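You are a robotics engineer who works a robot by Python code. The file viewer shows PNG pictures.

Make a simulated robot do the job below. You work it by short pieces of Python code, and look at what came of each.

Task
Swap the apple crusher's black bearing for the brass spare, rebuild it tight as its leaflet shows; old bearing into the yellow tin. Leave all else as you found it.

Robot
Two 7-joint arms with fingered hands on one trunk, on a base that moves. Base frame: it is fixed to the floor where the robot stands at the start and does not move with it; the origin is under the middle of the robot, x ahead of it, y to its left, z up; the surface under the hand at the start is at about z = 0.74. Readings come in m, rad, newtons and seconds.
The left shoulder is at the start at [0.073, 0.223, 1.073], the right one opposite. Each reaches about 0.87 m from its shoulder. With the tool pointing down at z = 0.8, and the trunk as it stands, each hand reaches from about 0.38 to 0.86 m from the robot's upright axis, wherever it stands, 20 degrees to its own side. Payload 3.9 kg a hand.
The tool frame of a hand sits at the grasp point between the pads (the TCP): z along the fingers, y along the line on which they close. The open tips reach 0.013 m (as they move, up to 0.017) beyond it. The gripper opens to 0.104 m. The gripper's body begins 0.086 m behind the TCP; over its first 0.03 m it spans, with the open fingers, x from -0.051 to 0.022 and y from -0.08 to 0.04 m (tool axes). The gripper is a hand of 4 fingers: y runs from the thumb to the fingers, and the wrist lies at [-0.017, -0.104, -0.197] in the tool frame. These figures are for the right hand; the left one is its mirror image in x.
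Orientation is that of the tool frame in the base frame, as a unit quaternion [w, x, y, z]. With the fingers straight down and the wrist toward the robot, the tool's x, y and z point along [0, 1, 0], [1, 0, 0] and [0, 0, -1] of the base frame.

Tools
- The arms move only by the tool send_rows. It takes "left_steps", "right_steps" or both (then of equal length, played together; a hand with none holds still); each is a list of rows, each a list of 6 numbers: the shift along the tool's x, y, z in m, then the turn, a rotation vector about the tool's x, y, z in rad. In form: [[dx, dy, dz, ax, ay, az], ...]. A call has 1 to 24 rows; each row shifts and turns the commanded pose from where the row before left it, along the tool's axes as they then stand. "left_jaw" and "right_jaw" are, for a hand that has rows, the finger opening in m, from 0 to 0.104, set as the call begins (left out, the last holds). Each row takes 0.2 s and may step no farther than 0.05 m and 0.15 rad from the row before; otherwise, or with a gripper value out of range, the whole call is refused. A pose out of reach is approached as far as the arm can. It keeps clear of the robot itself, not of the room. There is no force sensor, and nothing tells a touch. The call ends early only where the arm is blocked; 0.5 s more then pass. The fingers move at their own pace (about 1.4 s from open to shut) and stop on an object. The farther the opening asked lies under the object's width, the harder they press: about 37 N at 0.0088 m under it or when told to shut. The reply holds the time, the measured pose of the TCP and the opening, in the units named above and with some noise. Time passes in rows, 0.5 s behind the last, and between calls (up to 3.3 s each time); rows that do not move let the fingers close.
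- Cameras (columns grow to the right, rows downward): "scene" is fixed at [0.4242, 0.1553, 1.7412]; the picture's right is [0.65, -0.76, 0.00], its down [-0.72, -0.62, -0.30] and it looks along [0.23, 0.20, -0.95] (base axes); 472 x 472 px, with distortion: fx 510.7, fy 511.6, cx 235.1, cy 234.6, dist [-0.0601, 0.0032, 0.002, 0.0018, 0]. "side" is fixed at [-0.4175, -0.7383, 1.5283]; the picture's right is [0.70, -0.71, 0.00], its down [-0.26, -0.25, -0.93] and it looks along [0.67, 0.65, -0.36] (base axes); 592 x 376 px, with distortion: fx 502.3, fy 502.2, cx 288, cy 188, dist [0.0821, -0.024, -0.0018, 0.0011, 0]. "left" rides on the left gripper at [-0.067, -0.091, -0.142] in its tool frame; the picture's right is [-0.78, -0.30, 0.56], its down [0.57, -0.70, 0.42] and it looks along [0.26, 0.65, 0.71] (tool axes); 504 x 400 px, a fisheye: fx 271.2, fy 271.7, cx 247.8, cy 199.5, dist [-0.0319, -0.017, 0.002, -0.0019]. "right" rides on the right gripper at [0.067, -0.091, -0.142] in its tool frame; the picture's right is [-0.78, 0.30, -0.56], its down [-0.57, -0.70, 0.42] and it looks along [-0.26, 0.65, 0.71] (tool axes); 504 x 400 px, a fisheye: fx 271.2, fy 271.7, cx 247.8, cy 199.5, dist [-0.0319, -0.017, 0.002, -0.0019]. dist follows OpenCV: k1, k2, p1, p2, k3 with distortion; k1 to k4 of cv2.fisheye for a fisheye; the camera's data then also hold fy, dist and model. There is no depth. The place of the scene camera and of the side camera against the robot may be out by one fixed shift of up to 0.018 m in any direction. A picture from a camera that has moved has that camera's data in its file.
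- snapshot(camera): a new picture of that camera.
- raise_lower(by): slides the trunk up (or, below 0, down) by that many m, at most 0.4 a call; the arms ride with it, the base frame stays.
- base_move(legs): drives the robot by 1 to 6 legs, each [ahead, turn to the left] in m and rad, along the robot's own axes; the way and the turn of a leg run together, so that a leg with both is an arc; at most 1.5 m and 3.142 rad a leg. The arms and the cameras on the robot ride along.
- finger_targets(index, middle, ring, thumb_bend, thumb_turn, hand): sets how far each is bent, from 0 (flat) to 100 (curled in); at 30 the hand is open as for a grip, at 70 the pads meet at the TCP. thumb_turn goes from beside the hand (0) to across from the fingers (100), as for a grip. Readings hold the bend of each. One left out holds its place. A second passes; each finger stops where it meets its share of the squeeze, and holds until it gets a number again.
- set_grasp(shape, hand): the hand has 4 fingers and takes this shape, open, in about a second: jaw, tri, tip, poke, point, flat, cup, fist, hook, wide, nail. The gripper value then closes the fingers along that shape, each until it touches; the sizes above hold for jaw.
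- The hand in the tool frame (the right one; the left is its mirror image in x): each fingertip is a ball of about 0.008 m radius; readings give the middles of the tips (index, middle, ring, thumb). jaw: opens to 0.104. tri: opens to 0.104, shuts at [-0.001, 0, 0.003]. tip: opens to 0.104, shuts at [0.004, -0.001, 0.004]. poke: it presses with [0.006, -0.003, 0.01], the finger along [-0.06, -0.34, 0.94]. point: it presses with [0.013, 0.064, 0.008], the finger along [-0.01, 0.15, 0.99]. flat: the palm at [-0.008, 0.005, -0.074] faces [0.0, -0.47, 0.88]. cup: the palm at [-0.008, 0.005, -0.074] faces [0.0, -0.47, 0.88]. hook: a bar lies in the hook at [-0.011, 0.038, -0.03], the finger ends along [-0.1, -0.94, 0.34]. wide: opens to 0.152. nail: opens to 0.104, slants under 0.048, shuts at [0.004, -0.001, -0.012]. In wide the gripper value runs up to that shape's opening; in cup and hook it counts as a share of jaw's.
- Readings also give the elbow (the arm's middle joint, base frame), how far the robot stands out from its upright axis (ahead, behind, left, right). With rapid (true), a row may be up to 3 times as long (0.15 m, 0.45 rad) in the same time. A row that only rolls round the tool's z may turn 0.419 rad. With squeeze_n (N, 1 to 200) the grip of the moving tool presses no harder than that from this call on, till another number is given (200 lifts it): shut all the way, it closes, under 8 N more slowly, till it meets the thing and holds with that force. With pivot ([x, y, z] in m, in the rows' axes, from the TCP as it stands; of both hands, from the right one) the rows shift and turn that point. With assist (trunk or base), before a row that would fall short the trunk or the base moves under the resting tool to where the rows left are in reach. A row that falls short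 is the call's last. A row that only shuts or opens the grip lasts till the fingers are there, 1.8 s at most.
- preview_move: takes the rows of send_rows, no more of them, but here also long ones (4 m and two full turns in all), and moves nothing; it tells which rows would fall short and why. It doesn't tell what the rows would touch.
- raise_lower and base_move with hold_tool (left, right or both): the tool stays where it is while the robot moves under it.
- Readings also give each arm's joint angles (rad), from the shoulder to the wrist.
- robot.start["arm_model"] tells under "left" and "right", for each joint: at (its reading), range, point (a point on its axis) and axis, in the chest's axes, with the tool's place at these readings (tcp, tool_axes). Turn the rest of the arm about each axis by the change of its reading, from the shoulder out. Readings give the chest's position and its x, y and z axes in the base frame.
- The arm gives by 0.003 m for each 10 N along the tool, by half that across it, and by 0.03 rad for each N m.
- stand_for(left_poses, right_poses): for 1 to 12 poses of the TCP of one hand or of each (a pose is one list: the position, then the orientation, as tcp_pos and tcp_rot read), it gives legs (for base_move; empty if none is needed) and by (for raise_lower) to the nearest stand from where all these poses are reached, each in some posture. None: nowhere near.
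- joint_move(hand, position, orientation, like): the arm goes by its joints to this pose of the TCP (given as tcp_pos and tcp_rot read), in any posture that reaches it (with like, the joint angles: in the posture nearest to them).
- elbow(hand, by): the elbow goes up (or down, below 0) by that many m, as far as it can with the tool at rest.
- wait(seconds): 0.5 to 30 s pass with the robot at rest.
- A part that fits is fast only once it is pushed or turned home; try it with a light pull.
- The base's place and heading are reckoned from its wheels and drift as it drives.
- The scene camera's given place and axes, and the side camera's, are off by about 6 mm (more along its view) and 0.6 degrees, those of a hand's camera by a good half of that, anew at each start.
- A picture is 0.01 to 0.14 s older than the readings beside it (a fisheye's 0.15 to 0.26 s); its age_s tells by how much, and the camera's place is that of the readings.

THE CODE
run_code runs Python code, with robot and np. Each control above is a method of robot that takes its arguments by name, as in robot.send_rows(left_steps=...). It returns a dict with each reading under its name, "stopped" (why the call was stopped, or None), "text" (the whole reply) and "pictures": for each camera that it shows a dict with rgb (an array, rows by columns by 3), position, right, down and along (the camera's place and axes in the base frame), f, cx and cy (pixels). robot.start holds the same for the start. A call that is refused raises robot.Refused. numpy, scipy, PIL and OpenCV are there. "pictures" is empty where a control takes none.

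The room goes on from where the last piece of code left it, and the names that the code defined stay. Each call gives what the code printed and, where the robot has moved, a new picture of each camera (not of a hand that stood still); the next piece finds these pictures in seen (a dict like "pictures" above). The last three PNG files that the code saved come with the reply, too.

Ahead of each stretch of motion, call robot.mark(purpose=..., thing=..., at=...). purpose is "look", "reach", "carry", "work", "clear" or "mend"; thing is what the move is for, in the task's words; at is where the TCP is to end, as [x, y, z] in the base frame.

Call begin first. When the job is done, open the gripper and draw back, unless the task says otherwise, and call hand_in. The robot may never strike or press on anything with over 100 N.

Request:
begin()

```text
The code runs in /workdir/runs/start0.
time_s: 0.0
left_tcp_pos: [0.4398, 0.3879, 1.0315]
left_tcp_rot: [0.001, 0.707, 0.707, 0.0]
left_opening: 0.104
left_shape: jaw
left_bend: [30.0, 30.0, 30.0, 30.0, 98.0]
left_fingertips: [[-0.0128, 0.0593, 0.0031], [0.0109, 0.0598, 0.0039], [0.0345, 0.0602, -0.0006], [-0.0002, -0.0597, 0.0012]]
left_joint angles: [0.166, 1.058, 0.555, 2.344, 1.22, -1.895, 0.496]
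left_elbow: [0.1306, 0.4792, 0.9518]
right_tcp_pos: [0.6058, -0.0016, 0.9676]
right_tcp_rot: [0.0, 0.707, 0.707, 0.0]
right_opening: 0.1038
right_shape: jaw
right_bend: [30.0, 30.0, 30.0, 30.0, 98.0]
right_fingertips: [[0.0124, 0.0584, 0.0035], [-0.0113, 0.0602, 0.004], [-0.0353, 0.0594, -0.0001], [-0.0003, -0.0595, 0.0014]]
right_joint angles: [1.559, 0.815, -1.136, 1.539, -2.0, 1.415, -2.082]
right_elbow: [0.355, -0.3267, 1.1349]
trunk travel left (down, up): [-0.525, 0.415]
robot x, y, heading: [0.0016, -0.0023, -0.003]
stands out: [0.684, 0.235, 0.559, 0.396]
chest position: [0.0013, 0.0007, 1.0728]
chest axes: [[1.0, 0.0, -0.0002], [0.0, 1.0, -0.0001], [0.0002, 0.0001, 1.0]]
at 0 s; pictures: scene, right, left, side
```

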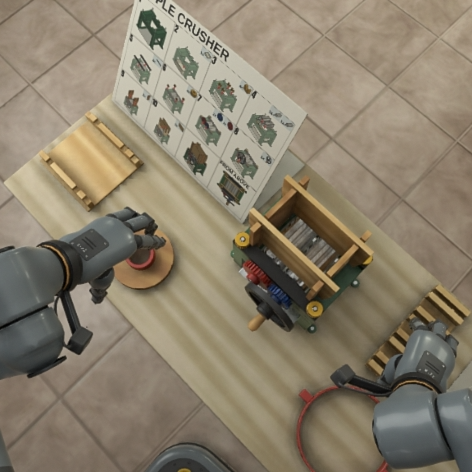

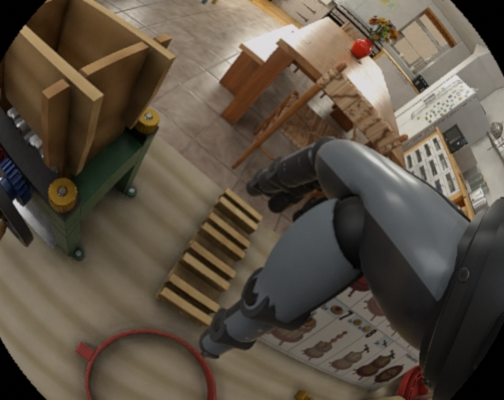

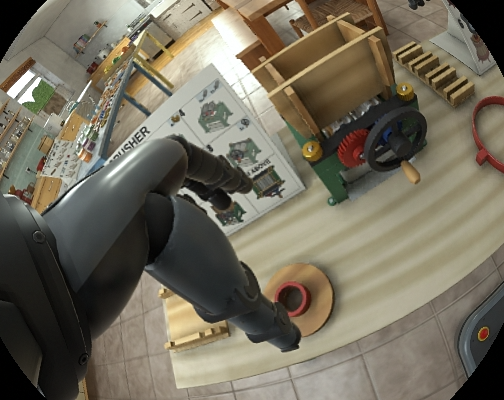

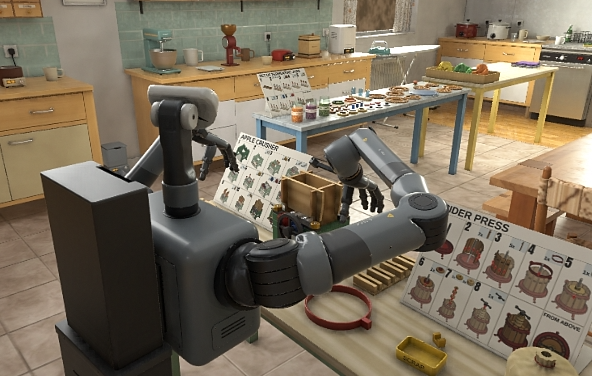

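```python
import cv2, os
from PIL import Image
print(robot.start.keys())
P=robot.start['pictures']
for k,v in P.items():
    print(k,{a:(b if a!='rgb' else b.shape) for a,b in v.items()})
def crop(p,x0,y0,x1,y1,s,name):
    im=Image.fromarray(p['rgb'] if isinstance(p,dict) else p).crop((x0,y0,x1,y1)).resize((int((x1-x0)*s),int((y1-y0)*s)),Image.LANCZOS)
    im.save(name); return im
crop(P['scene'],100,0,320,230,5,'a.png')
crop(P['scene'],210,160,390,350,6,'b.png')
crop(P['side'],200,110,592,376,3.5,'c.png')
print(robot.start['arm_model'])
print(os.getcwd())
```

```text
dict_keys(['stopped', 'text', 'time_s', 'left_tcp_pos', 'left_tcp_rot', 'left_opening', 'left_shape', 'left_bend', 'left_fingertips', 'left_joint angles', 'left_elbow', 'right_tcp_pos', 'right_tcp_rot', 'right_opening', 'right_shape', 'right_bend', 'right_fingertips', 'right_joint angles', 'right_elbow', 'trunk travel left (down, up)', 'robot x, y, heading', 'stands out', 'chest position', 'chest axes', 'pictures', 'arm_model'])
scene {'position': array([0.4242, 0.1553, 1.7412]), 'right': array([ 0.6508, -0.7592,  0.    ]), 'down': array([-0.7243, -0.6209, -0.2997]), 'along': array([ 0.2276,  0.1951, -0.954 ]), 'f': 510.7, 'cx': 235.1, 'cy': 234.6, 'fy': 511.6, 'dist': array([-0.0601,  0.0032,  0.002 ,  0.0018,  0.    ]), 'model': 'radial', 'age_s': 0.043, 'rgb': (472, 472, 3)}
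right {'position': array([0.5158, 0.0641, 1.1107]), 'right': array([ 0.2966, -0.7756,  0.5573]), 'down': array([-0.7019, -0.5727, -0.4235]), 'along': array([ 0.6476, -0.2656, -0.7142]), 'f': 271.2, 'cx': 247.8, 'cy': 199.5, 'fy': 271.7, 'dist': array([-0.0319, -0.017 ,  0.002 , -0.0019]), 'model': 'fisheye', 'age_s': 0.216, 'rgb': (400, 504, 3)}
left {'position': array([0.3477, 0.3187, 1.1745]), 'right': array([-0.297 , -0.7761, -0.5564]), 'down': array([-0.7018,  0.5725, -0.4239]), 'along': array([ 0.6475,  0.2646, -0.7146]), 'f': 271.2, 'cx': 247.8, 'cy': 199.5, 'fy': 271.7, 'dist': array([-0.0319, -0.017 ,  0.002 , -0.0019]), 'model': 'fisheye', 'age_s': 0.21, 'rgb': (400, 504, 3)}
side {'position': array([-0.4175, -0.7383,  1.5283]), 'right': array([ 0.6992, -0.7149,  0.    ]), 'down': array([-0.2595, -0.2538, -0.9318]), 'along': array([ 0.6661,  0.6515, -0.363 ]), 'f': 502.3, 'cx': 288.0, 'cy': 188.0, 'fy': 502.2, 'dist': array([ 0.0821, -0.024 , -0.0018,  0.0011,  0.    ]), 'model': 'radial', 'age_s': 0.054, 'rgb': (376, 592, 3)}
{'left': {'at': [0.16563, 1.05819, 0.55501, 2.3438, 1.22051, -1.89595, 0.49515], 'range': [[-1.15192, 2.96706], [-0.40143, 2.56563], [-2.56563, 2.56563], [0.03491, 2.51327], [-2.86234, 2.86234], [-2.00713, 2.00713], [-3.00197, 3.00197]], 'point': [[0.0698, 0.1534, 0.0001], [0.0732, 0.2228, 0.0004], [0.0836, 0.2982, -0.0413], [0.131, 0.4805, -0.1211], [0.2014, 0.4545, -0.0366], [0.3346, 0.4043, 0.1565], [0.3677, 0.4043, 0.1125]], 'axis': [[0.0, -0.9553, -0.2956], [0.9863, -0.0487, 0.1576], [-0.1198, -0.8686, 0.4808], [0.6162, -0.4448, -0.65], [-0.4736, 0.4502, -0.757], [-0.3796, -0.8799, -0.2858], [-0.6018, 0.0002, 0.7987]], 'slides': [False, False, False, False, False, False, False], 'tcp': [0.439, 0.3875, -0.0401], 'tool_axes': [[0.0002,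 1.0, -0.0001], [1.0, -0.0002, 0.0], [0.0, -0.0001, -1.0]]}, 'right': {'at': [1.5584, 0.81455, -1.13691, 1.53851, -1.99997, 1.41494, -2.08235], 'range': [[-1.15192, 2.96706], [-0.40143, 2.56563], [-2.56563, 2.56563], [0.03491, 2.51327], [-2.86234, 2.86234], [-2.00713, 2.00713], [-3.00197, 3.00197]], 'point': [[0.0698, -0.1537, 0.0001], [0.0904, -0.2172, 0.0194], [0.1659, -0.2582, 0.0312], [0.3555, -0.3279, 0.0634], [0.4333, -0.2489, 0.0855], [0.5016, -0.0191, 0.092], [0.5347, -0.0191, 0.0481]], 'axis': [[0.0, -0.9554, 0.2954], [-0.0123, -0.2954, -0.9553], [0.8704, -0.4734, 0.1352], [-0.1958, -0.0809, 0.9773], [0.4795, 0.8614, 0.1674], [-0.6964, 0.4896, -0.5248], [0.6019, 0.0002, -0.7986]], 'slides': [False, False, False, False, False, False, False], 'tcp': [0.606, -0.0023, -0.1045], 'tool_axes': [[-0.0001, 1.0, 0.0002], [1.0, 0.0001, 0.0001], [0.0001, 0.0002, -1.0]]}}
/workdir/runs/start0
at 0 s; pictures: a.png, b.png, c.png
```

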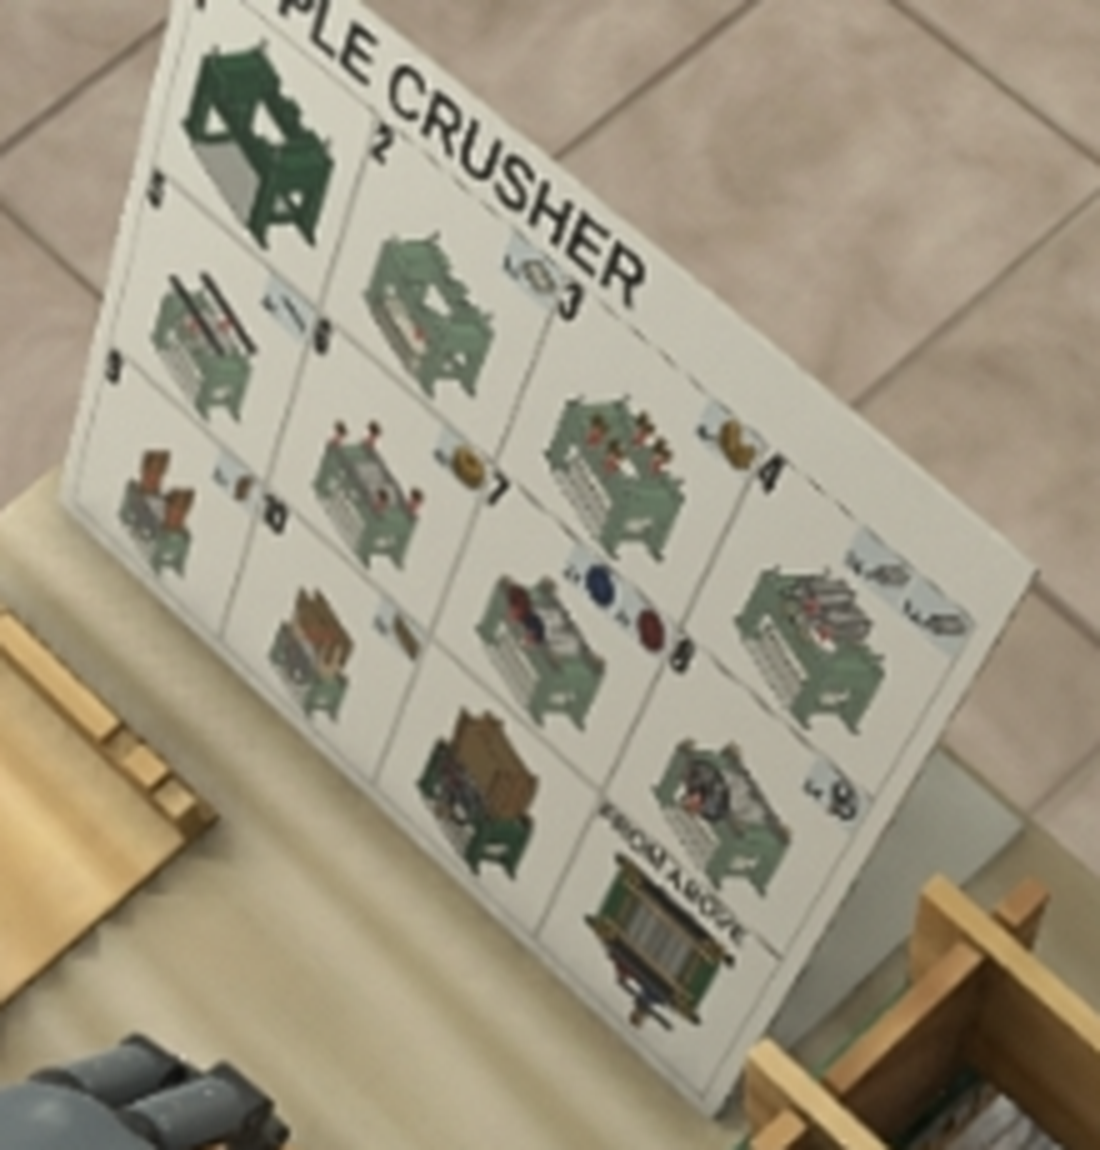

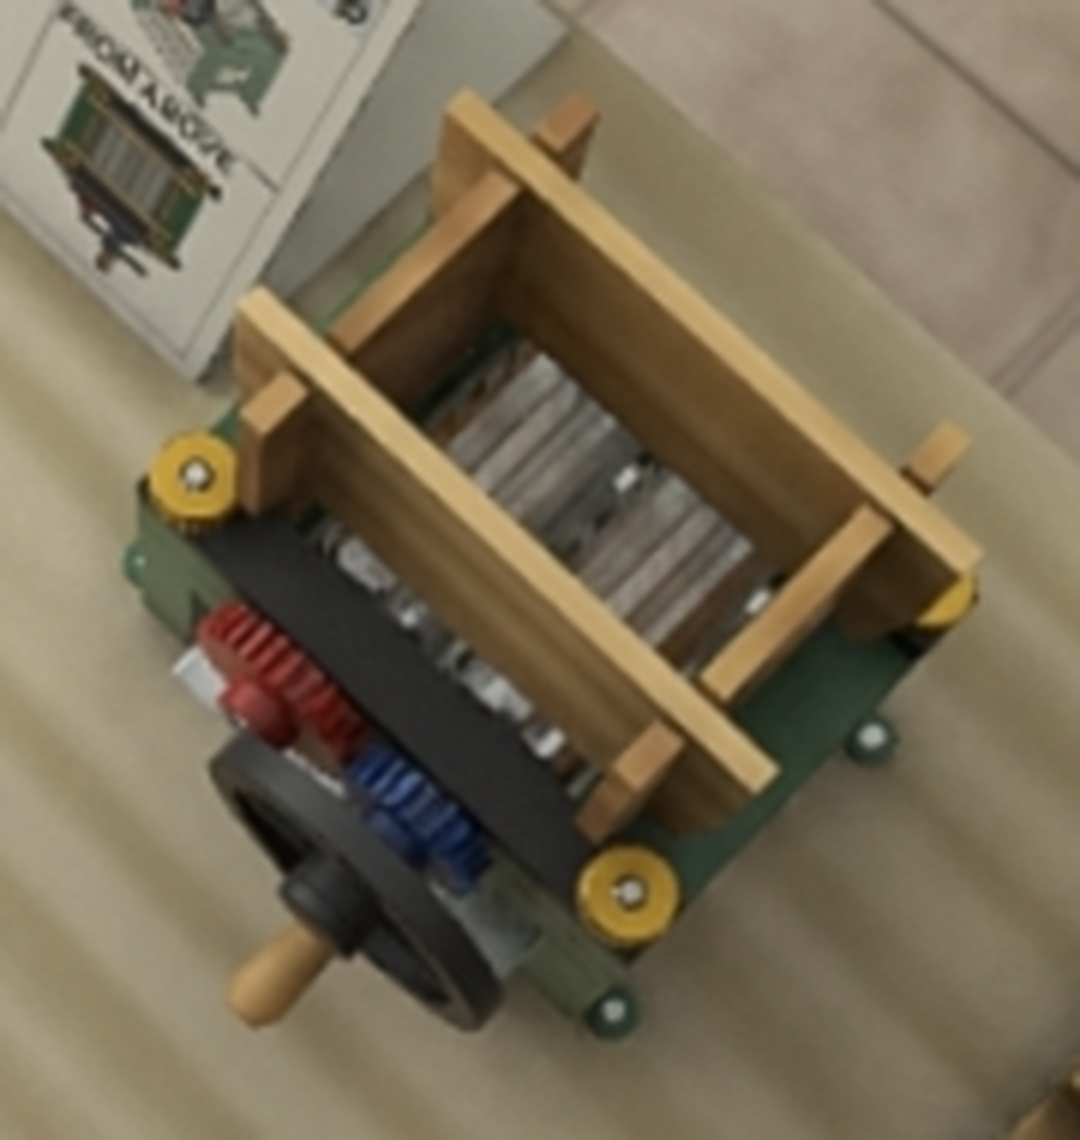

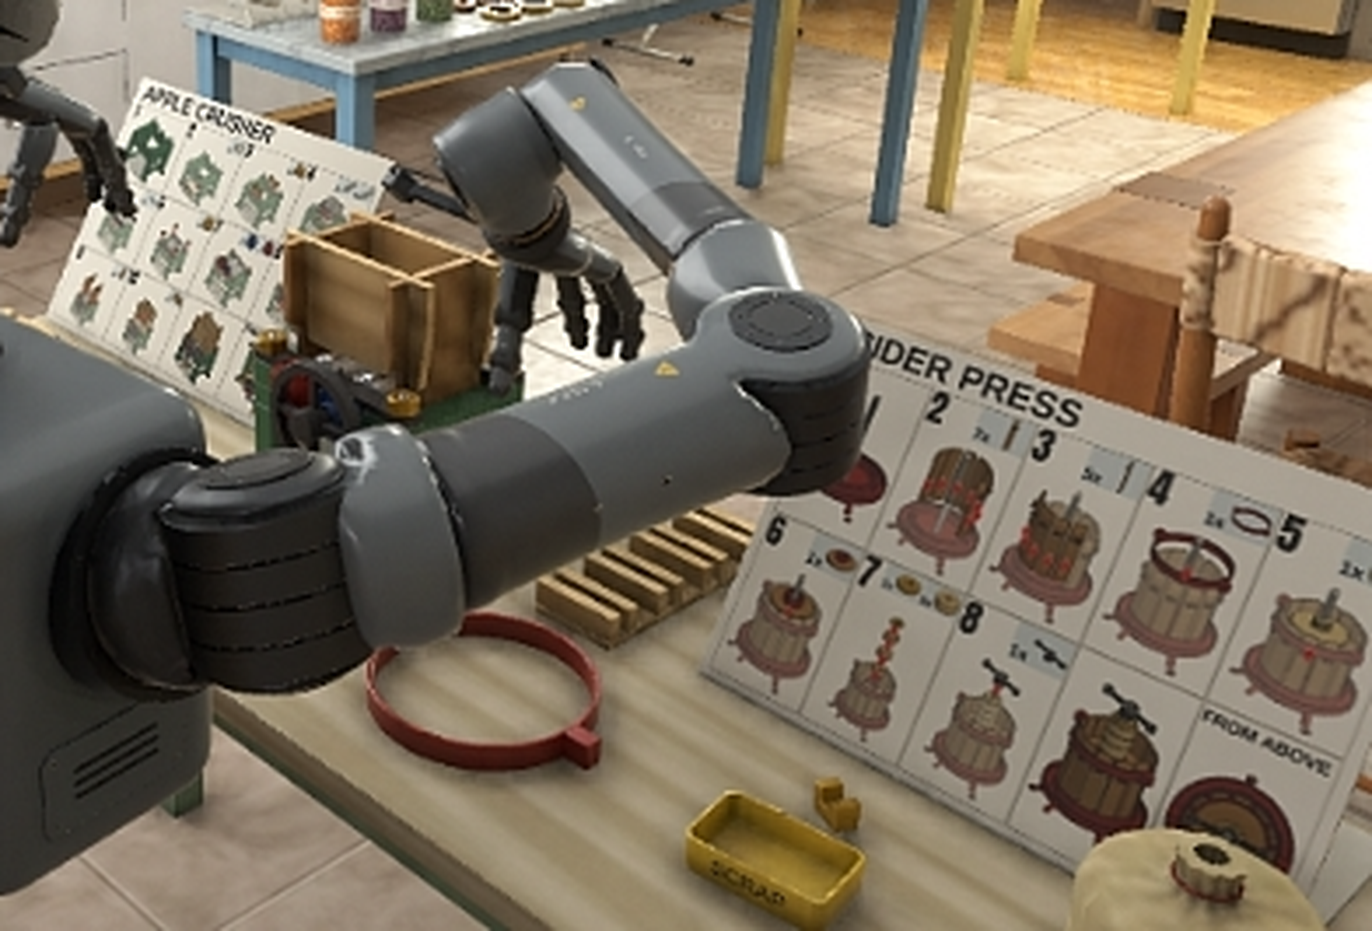

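```python
def avg(cam,n=8):
    ims=[];p=None
    for i in range(n):
        r=robot.snapshot(camera=cam)
        p=r['pictures'][cam]
        ims.append(p['rgb'].astype(np.float32))
    q=dict(p); q['rgb']=np.clip(np.mean(ims,0),0,255).astype(np.uint8); q['f32']=np.mean(ims,0)
    return q
r=robot.snapshot(camera='scene'); print(r['text'], r.keys())
S0={c:avg(c) for c in ['scene','side','left','right']}
r=robot.snapshot(camera='scene'); print(r['text'])
crop(S0['left'],240,0,480,230,5,'a.png')
crop(S0['right'],0,0,220,290,4.5,'b.png')
crop(S0['left'],140,50,330,250,6,'c.png')
```

```text
taken dict_keys(['stopped', 'text', 'taken', 'pictures'])
taken
at 0 s; pictures: a.png, b.png, c.png
```

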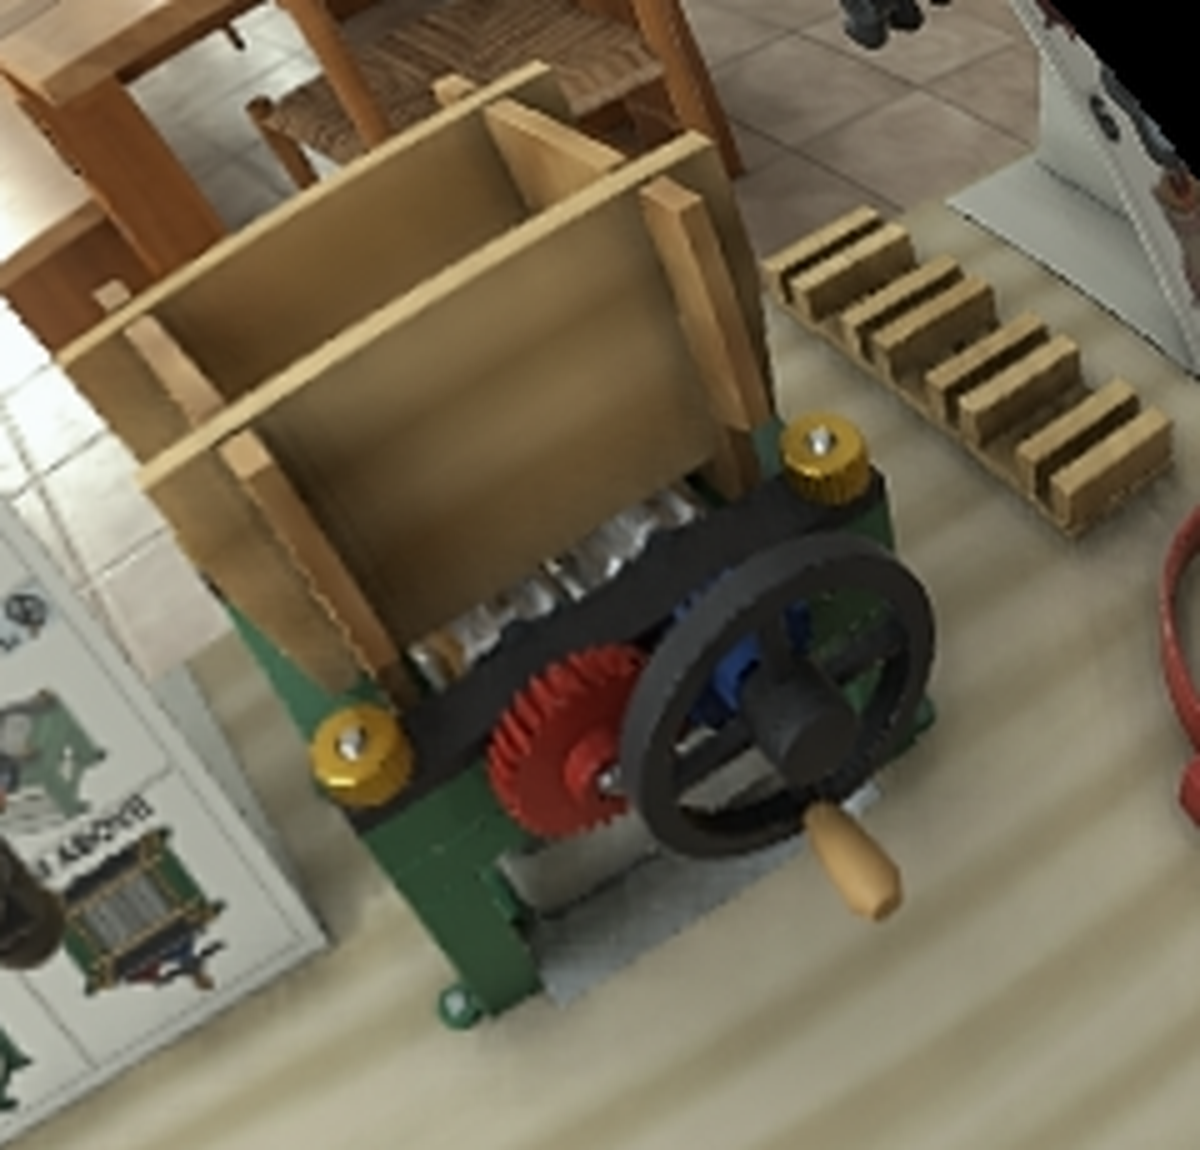

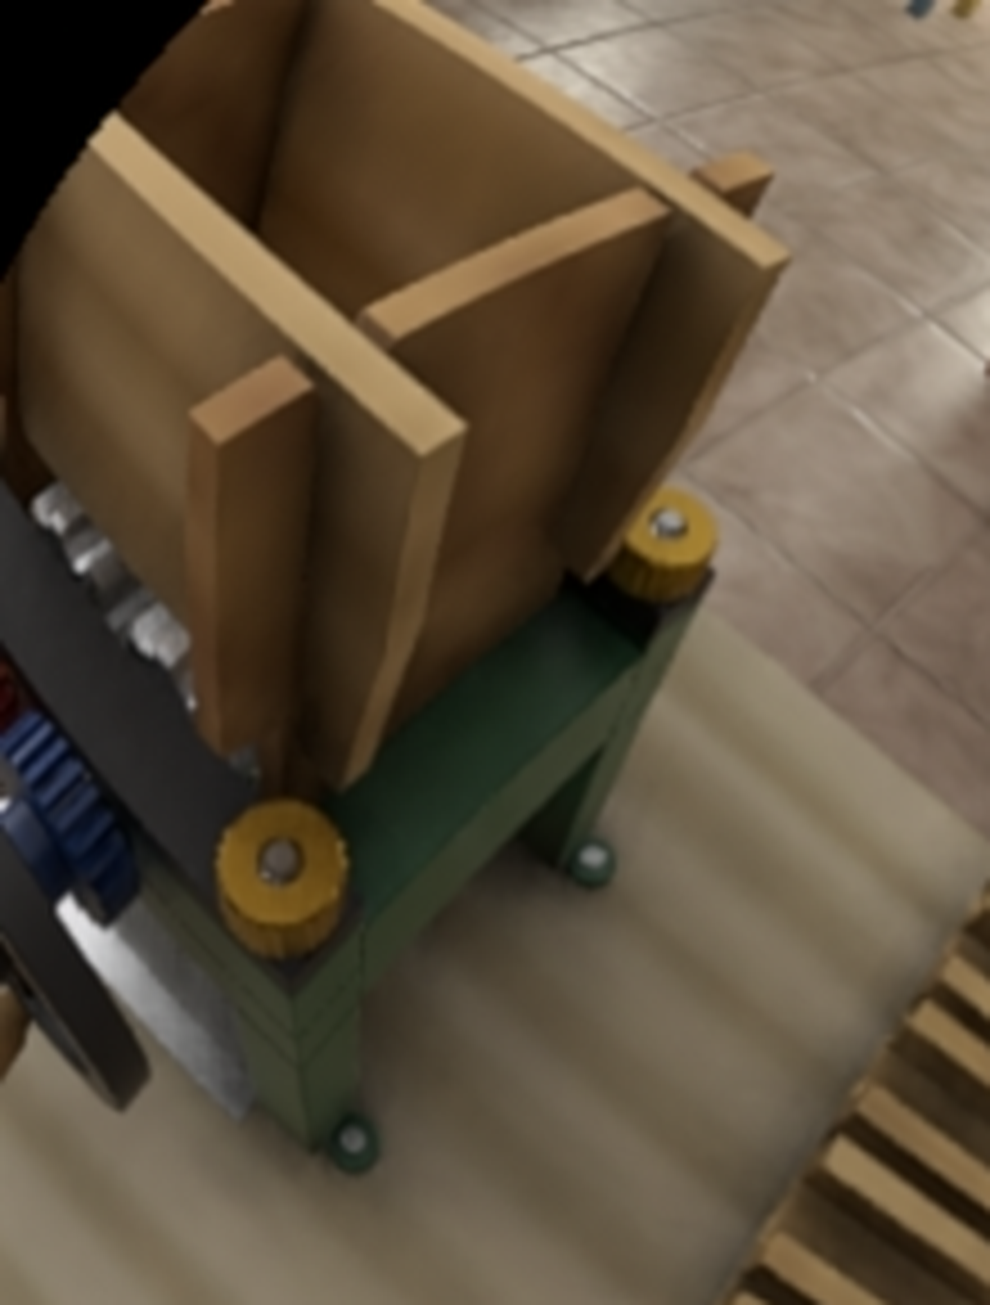

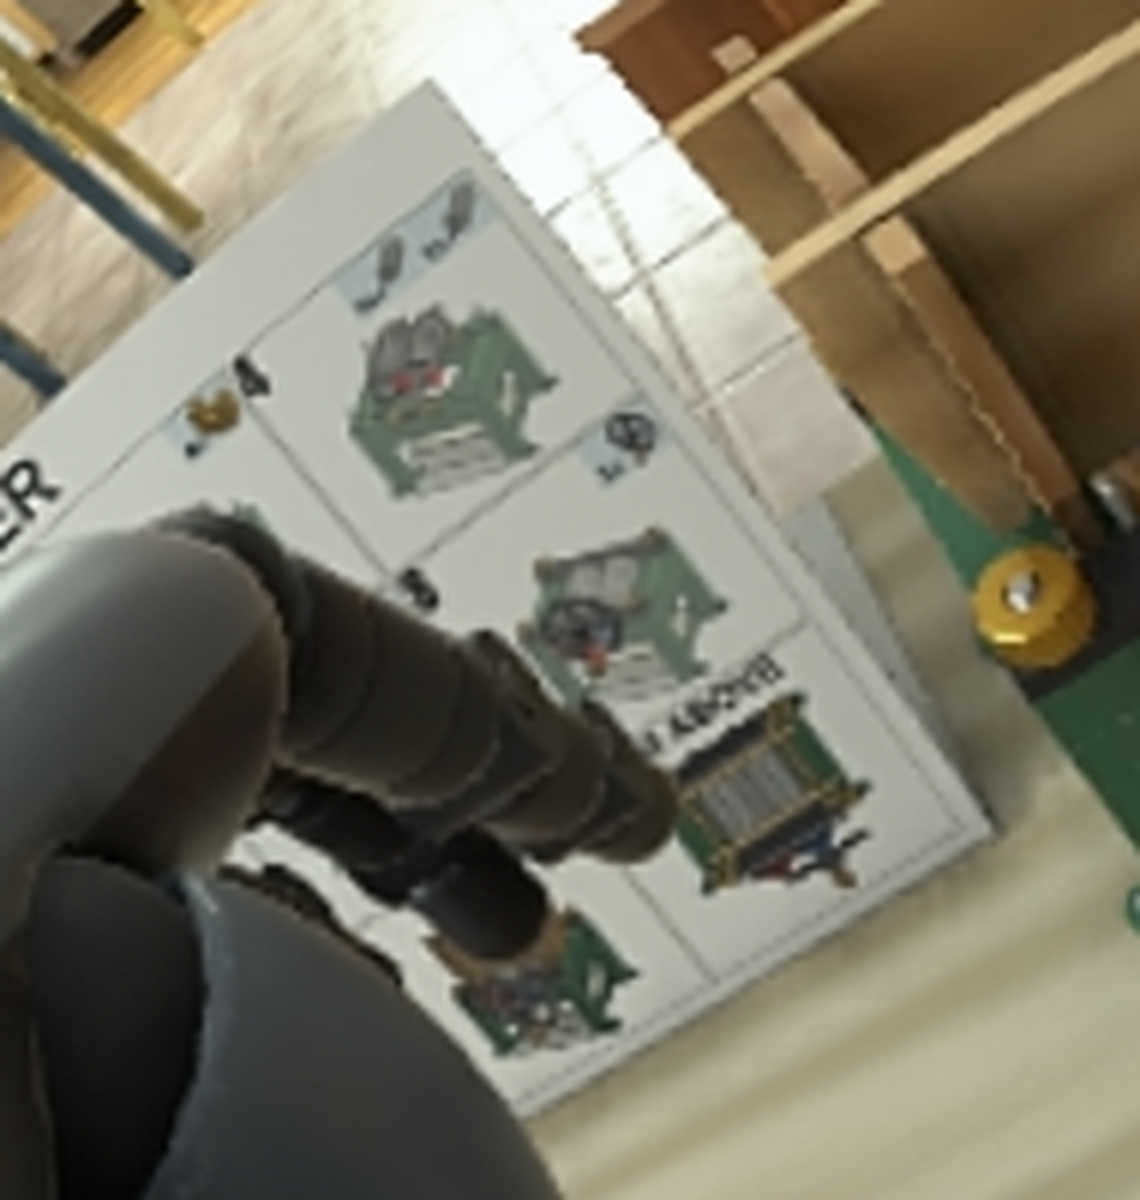

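```python
from scipy.spatial.transform import Rotation as Rot
from scipy.optimize import least_squares
np.set_printoptions(precision=4,suppress=True,linewidth=160)
def camR(p):
    M=np.array([p['right'],p['down'],p['along']],float)
    U,_,Vt=np.linalg.svd(M); return U@Vt
def proj(p,X):
    X=np.atleast_2d(np.array(X,float)); c=(X-np.array(p['position']))@camR(p).T
    d=p['dist']
    if p['model']=='fisheye':
        rr=np.hypot(c[:,0],c[:,1]); th=np.arctan2(rr,c[:,2])
        td=th*(1+d[0]*th**2+d[1]*th**4+d[2]*th**6+d[3]*th**8)
        s=td/np.maximum(rr,1e-12); x=c[:,0]*s;y=c[:,1]*s
    else:
        a=c[:,0]/c[:,2];b=c[:,1]/c[:,2];r2=a*a+b*b
        k=1+d[0]*r2+d[1]*r2**2+d[4]*r2**3
        x=a*k+2*d[2]*a*b+d[3]*(r2+2*a*a); y=b*k+d[2]*(r2+2*b*b)+2*d[3]*a*b
    return np.stack([p['f']*x+p['cx'],p['fy']*y+p['cy']],1)
def ray(p,uv):
    K=np.array([[p['f'],0,p['cx']],[0,p['fy'],p['cy']],[0,0,1.]])
    pts=np.array(uv,float).reshape(-1,1,2)
    if p['model']=='fisheye':
        d=p['dist']; x=(pts[:,0,0]-p['cx'])/p['f']; y=(pts[:,0,1]-p['cy'])/p['fy']; td=np.hypot(x,y); th=td.copy()
        for i in range(20):
            th-= (th*(1+d[0]*th**2+d[1]*th**4+d[2]*th**6+d[3]*th**8)-td)/(1+3*d[0]*th**2+5*d[1]*th**4+7*d[2]*th**6+9*d[3]*th**8)
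        s=np.sin(th)/np.maximum(td,1e-12); v=np.stack([x*s,y*s,np.cos(th)],1)
    else:
        u=cv2.undistortPoints(pts,K,np.array(p['dist'],float)).reshape(-1,2); v=np.c_[u,np.ones(len(u))]
    v=v@camR(p); v/=np.linalg.norm(v,axis=1)[:,None]
    return v[0] if np.ndim(uv)==1 else v
def onz(p,uv,z):
    v=ray(p,uv); o=np.array(p['position']); return o+v*((z-o[2])/v[...,2])[...,None]
def onplane(p,uv,pt,n):
    v=ray(p,uv); o=np.array(p['position']); n=np.array(n,float); return o+v*(((np.array(pt)-o)@n)/(v@n))[...,None]
def tri(obs):
    A=np.zeros((3,3));b=np.zeros(3)
    for p,uv in obs:
        v=ray(p,uv); M=np.eye(3)-np.outer(v,v); A+=M;b+=M@np.array(p['position'])
    X=np.linalg.solve(A,b)
    f=lambda X: np.concatenate([(proj(p,X)[0]-np.array(uv)) for p,uv in obs])
    s=least_squares(f,X); return s.x, s.fun
def cv(x0,y0,s): return lambda u,v: np.array([x0+(u+0.5)/s-0.5,y0+(v+0.5)/s-0.5])
sc=cv(210,160,6); lf=cv(240,0,5); rt=cv(0,0,4.5)
sn,L,R_=S0['scene'],S0['left'],S0['right']
feat={
'studFL':[(sn,sc(196,474)),(L,lf(351,742))],
'studFR':[(sn,sc(629,890)),(L,lf(820,440)),(R_,rt(281,857))],
'footFR':[(sn,sc(613,1011)),(R_,rt(352,1140))],
'footBR':[(sn,sc(872,737)),(R_,rt(593,856))],
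'footFL':[(sn,sc(138,563)),(L,lf(457,1003))],
'frontboard_R_front':[(sn,sc(755,793)),(L,lf(712,143)),(R_,rt(421,455))],
'frontboard_R_back':[(sn,sc(778,769)),(L,lf(695,130)),(R_,rt(466,427))],
'frontboard_L_front':[(sn,sc(237,306)),(L,lf(148,490)),(R_,rt(90,145))],
'backboard_R_back':[(sn,sc(983,553)),(L,lf(537,62)),(R_,rt(790,259))],
'backboard_L_front':[(sn,sc(445,107)),(L,lf(62,362))],
'endR_front_outer':[(sn,sc(630,792)),(L,lf(700,203)),(R_,rt(218,443))],
'handle_tip':[(sn,sc(250,1005)),(L,lf(882,900))],
}
for k,o in feat.items():
    X,e=tri(o); print(k,X,e.round(1))
```

```text
studFL [0.6314 0.3113 0.8743] [ 2.1  3.3 -3.3  0.9]
studFR [0.6003 0.1408 0.8917] [-3.7  8.7 -3.6  1.7  3.1 -2.8]
footFR [0.6137 0.1247 0.6834] [-5.2  3.6  4.2 -3.2]
footBR [0.7604 0.1133 0.6794] [-1.7 -0.2  1.5  0.1]
footFL [0.6308 0.3346 0.7209] [ 1.7  2.9 -3.2  0.7]
frontboard_R_front [0.6205 0.1352 0.986 ] [-4.5  7.7 -5.   2.7  3.  -1. ]
frontboard_R_back [0.6292 0.1341 0.9865] [-4.2  7.7 -5.4  2.9  3.  -0.9]
frontboard_L_front [0.659  0.3138 0.9583] [ 6.   3.2  1.6  7.4 -1.  -6.4]
backboard_R_back [0.7148 0.1272 0.9841] [-1.5  5.  -5.5  2.8  2.2 -0. ]
backboard_L_front [0.728  0.3079 0.9835] [ 2.2  2.7 -3.1  1.3]
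endR_front_outer [0.5995 0.1584 0.9878] [-4.4  8.3 -4.4  1.8  2.9 -1.1]
handle_tip [0.5262 0.2025 0.7955] [ 0.5  6.1 -5.7 -0.5]
at 0 s; pictures: none, as the robot has not moved
```

```python
for k,o in feat.items():
    o2=[x for x in o if x[0] is not sn]
    if len(o2)>1:
        X,e=tri(o2); print(k,X,e.round(1),'scene err',(proj(sn,X)[0]-o[0][1]).round(1))
crop(S0['scene'],0,80,200,300,5,'a.png')
crop(S0['scene'],280,260,472,472,5,'b.png')
crop(S0['left'],140,240,360,400,5,'c.png')
```

```text
studFR [0.5936 0.1387 0.8986] [-0.5 -0.2 -0.1  0.3] scene err [-4.7 12. ]
frontboard_R_front [0.6125 0.1319 0.9928] [-0.9 -0.7 -0.2  0.5] scene err [-5.2 12.4]
frontboard_R_back [0.6201 0.1305 0.9939] [-0.9 -0.7 -0.2  0.5] scene err [-5.  13.1]
frontboard_L_front [0.6593 0.3077 0.9584] [ 5.   4.6  1.1 -5.2] scene err [9.  5.4]
backboard_R_back [0.699  0.1239 0.9926] [-0.4 -0.4 -0.1  0.3] scene err [-4.4 12.6]
endR_front_outer [0.5942 0.1554 0.9923] [-1.  -0.7 -0.2  0.6] scene err [-4.6 11.8]
at 0 s; pictures: a.png, b.png, c.png
```

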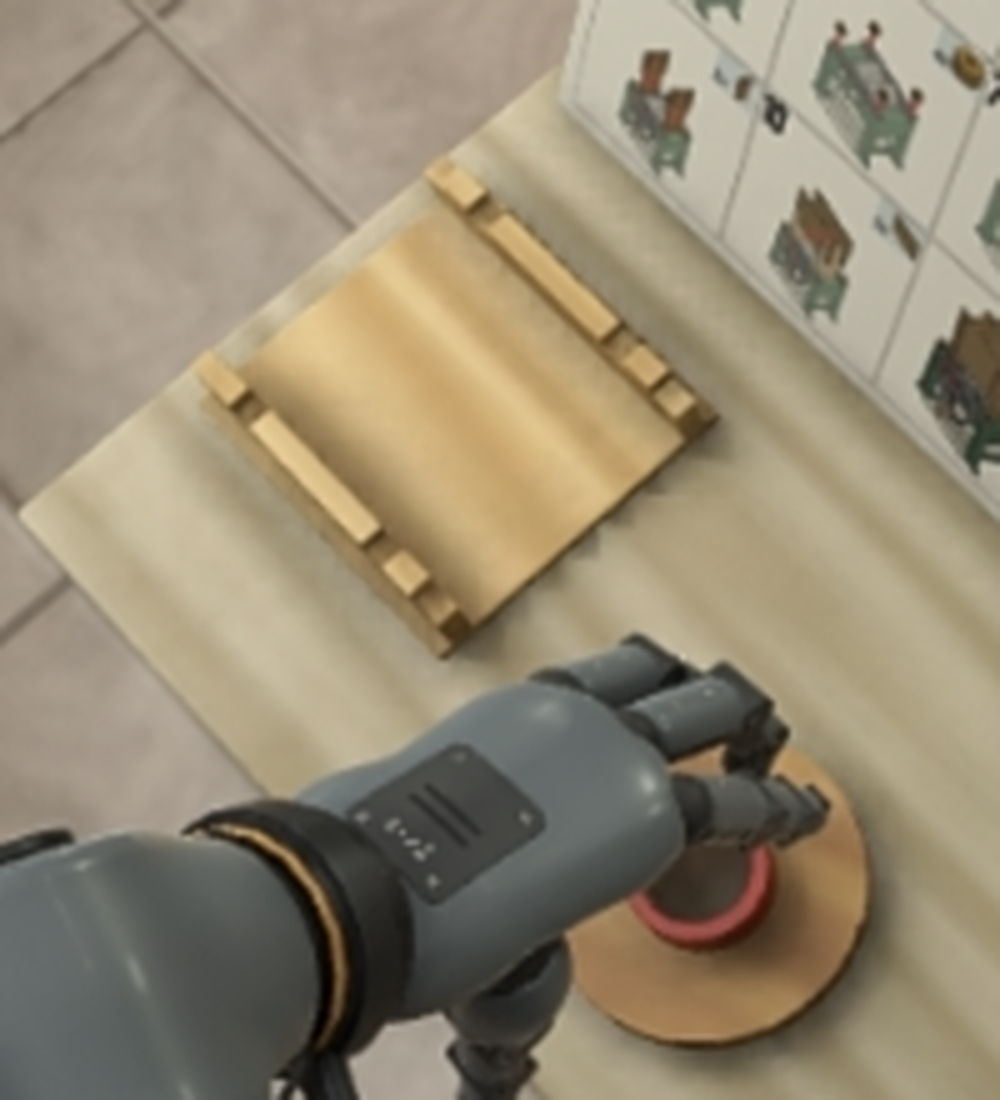

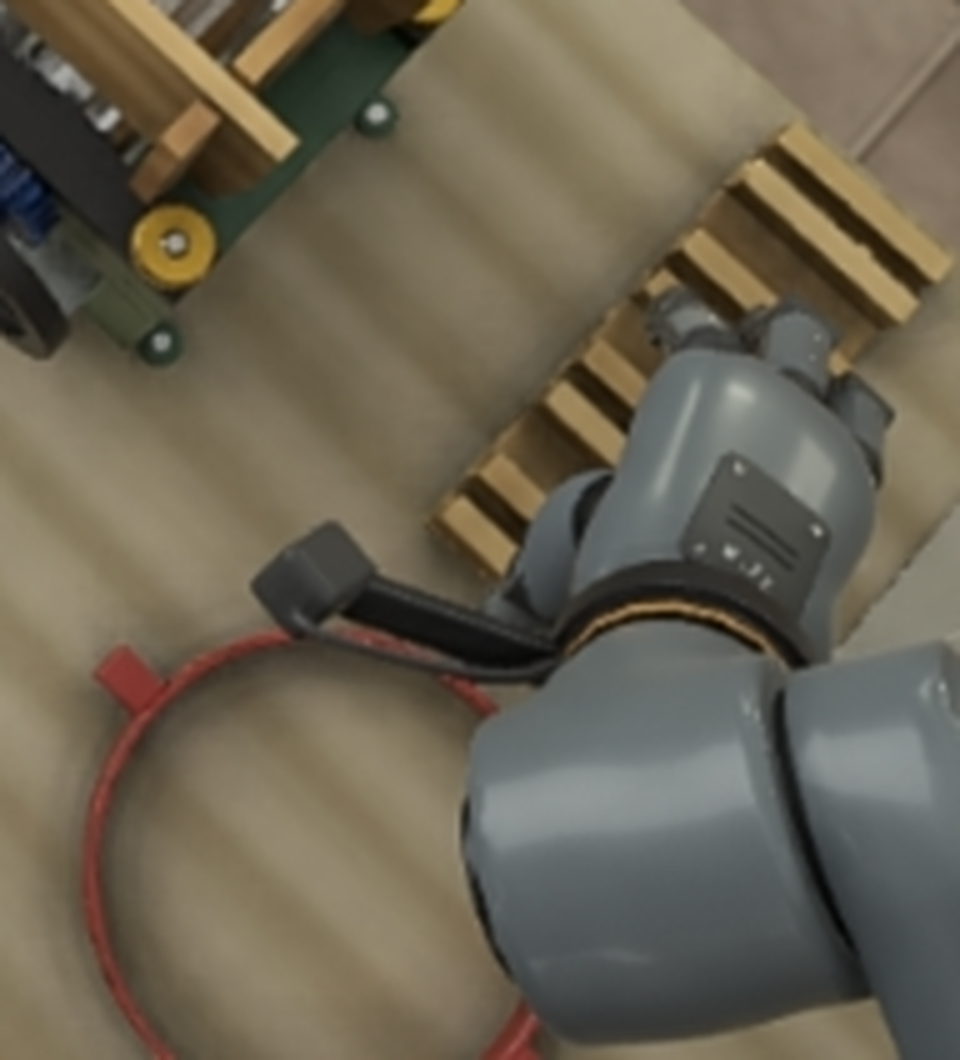

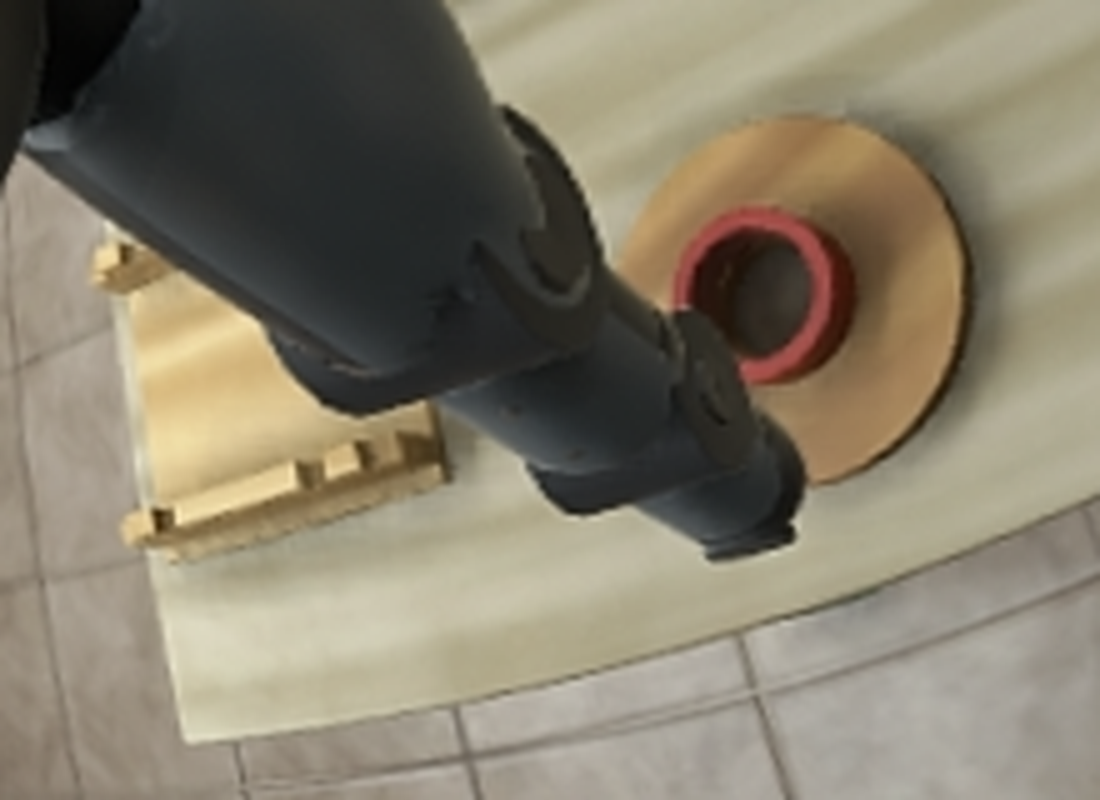

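```python
crop(S0['right'],60,170,280,400,5,'a.png')
crop(S0['left'],380,20,504,190,7,'b.png')
crop(S0['side'],290,230,480,376,6,'c.png')
```

```text
at 0 s; pictures: a.png, b.png, c.png
```

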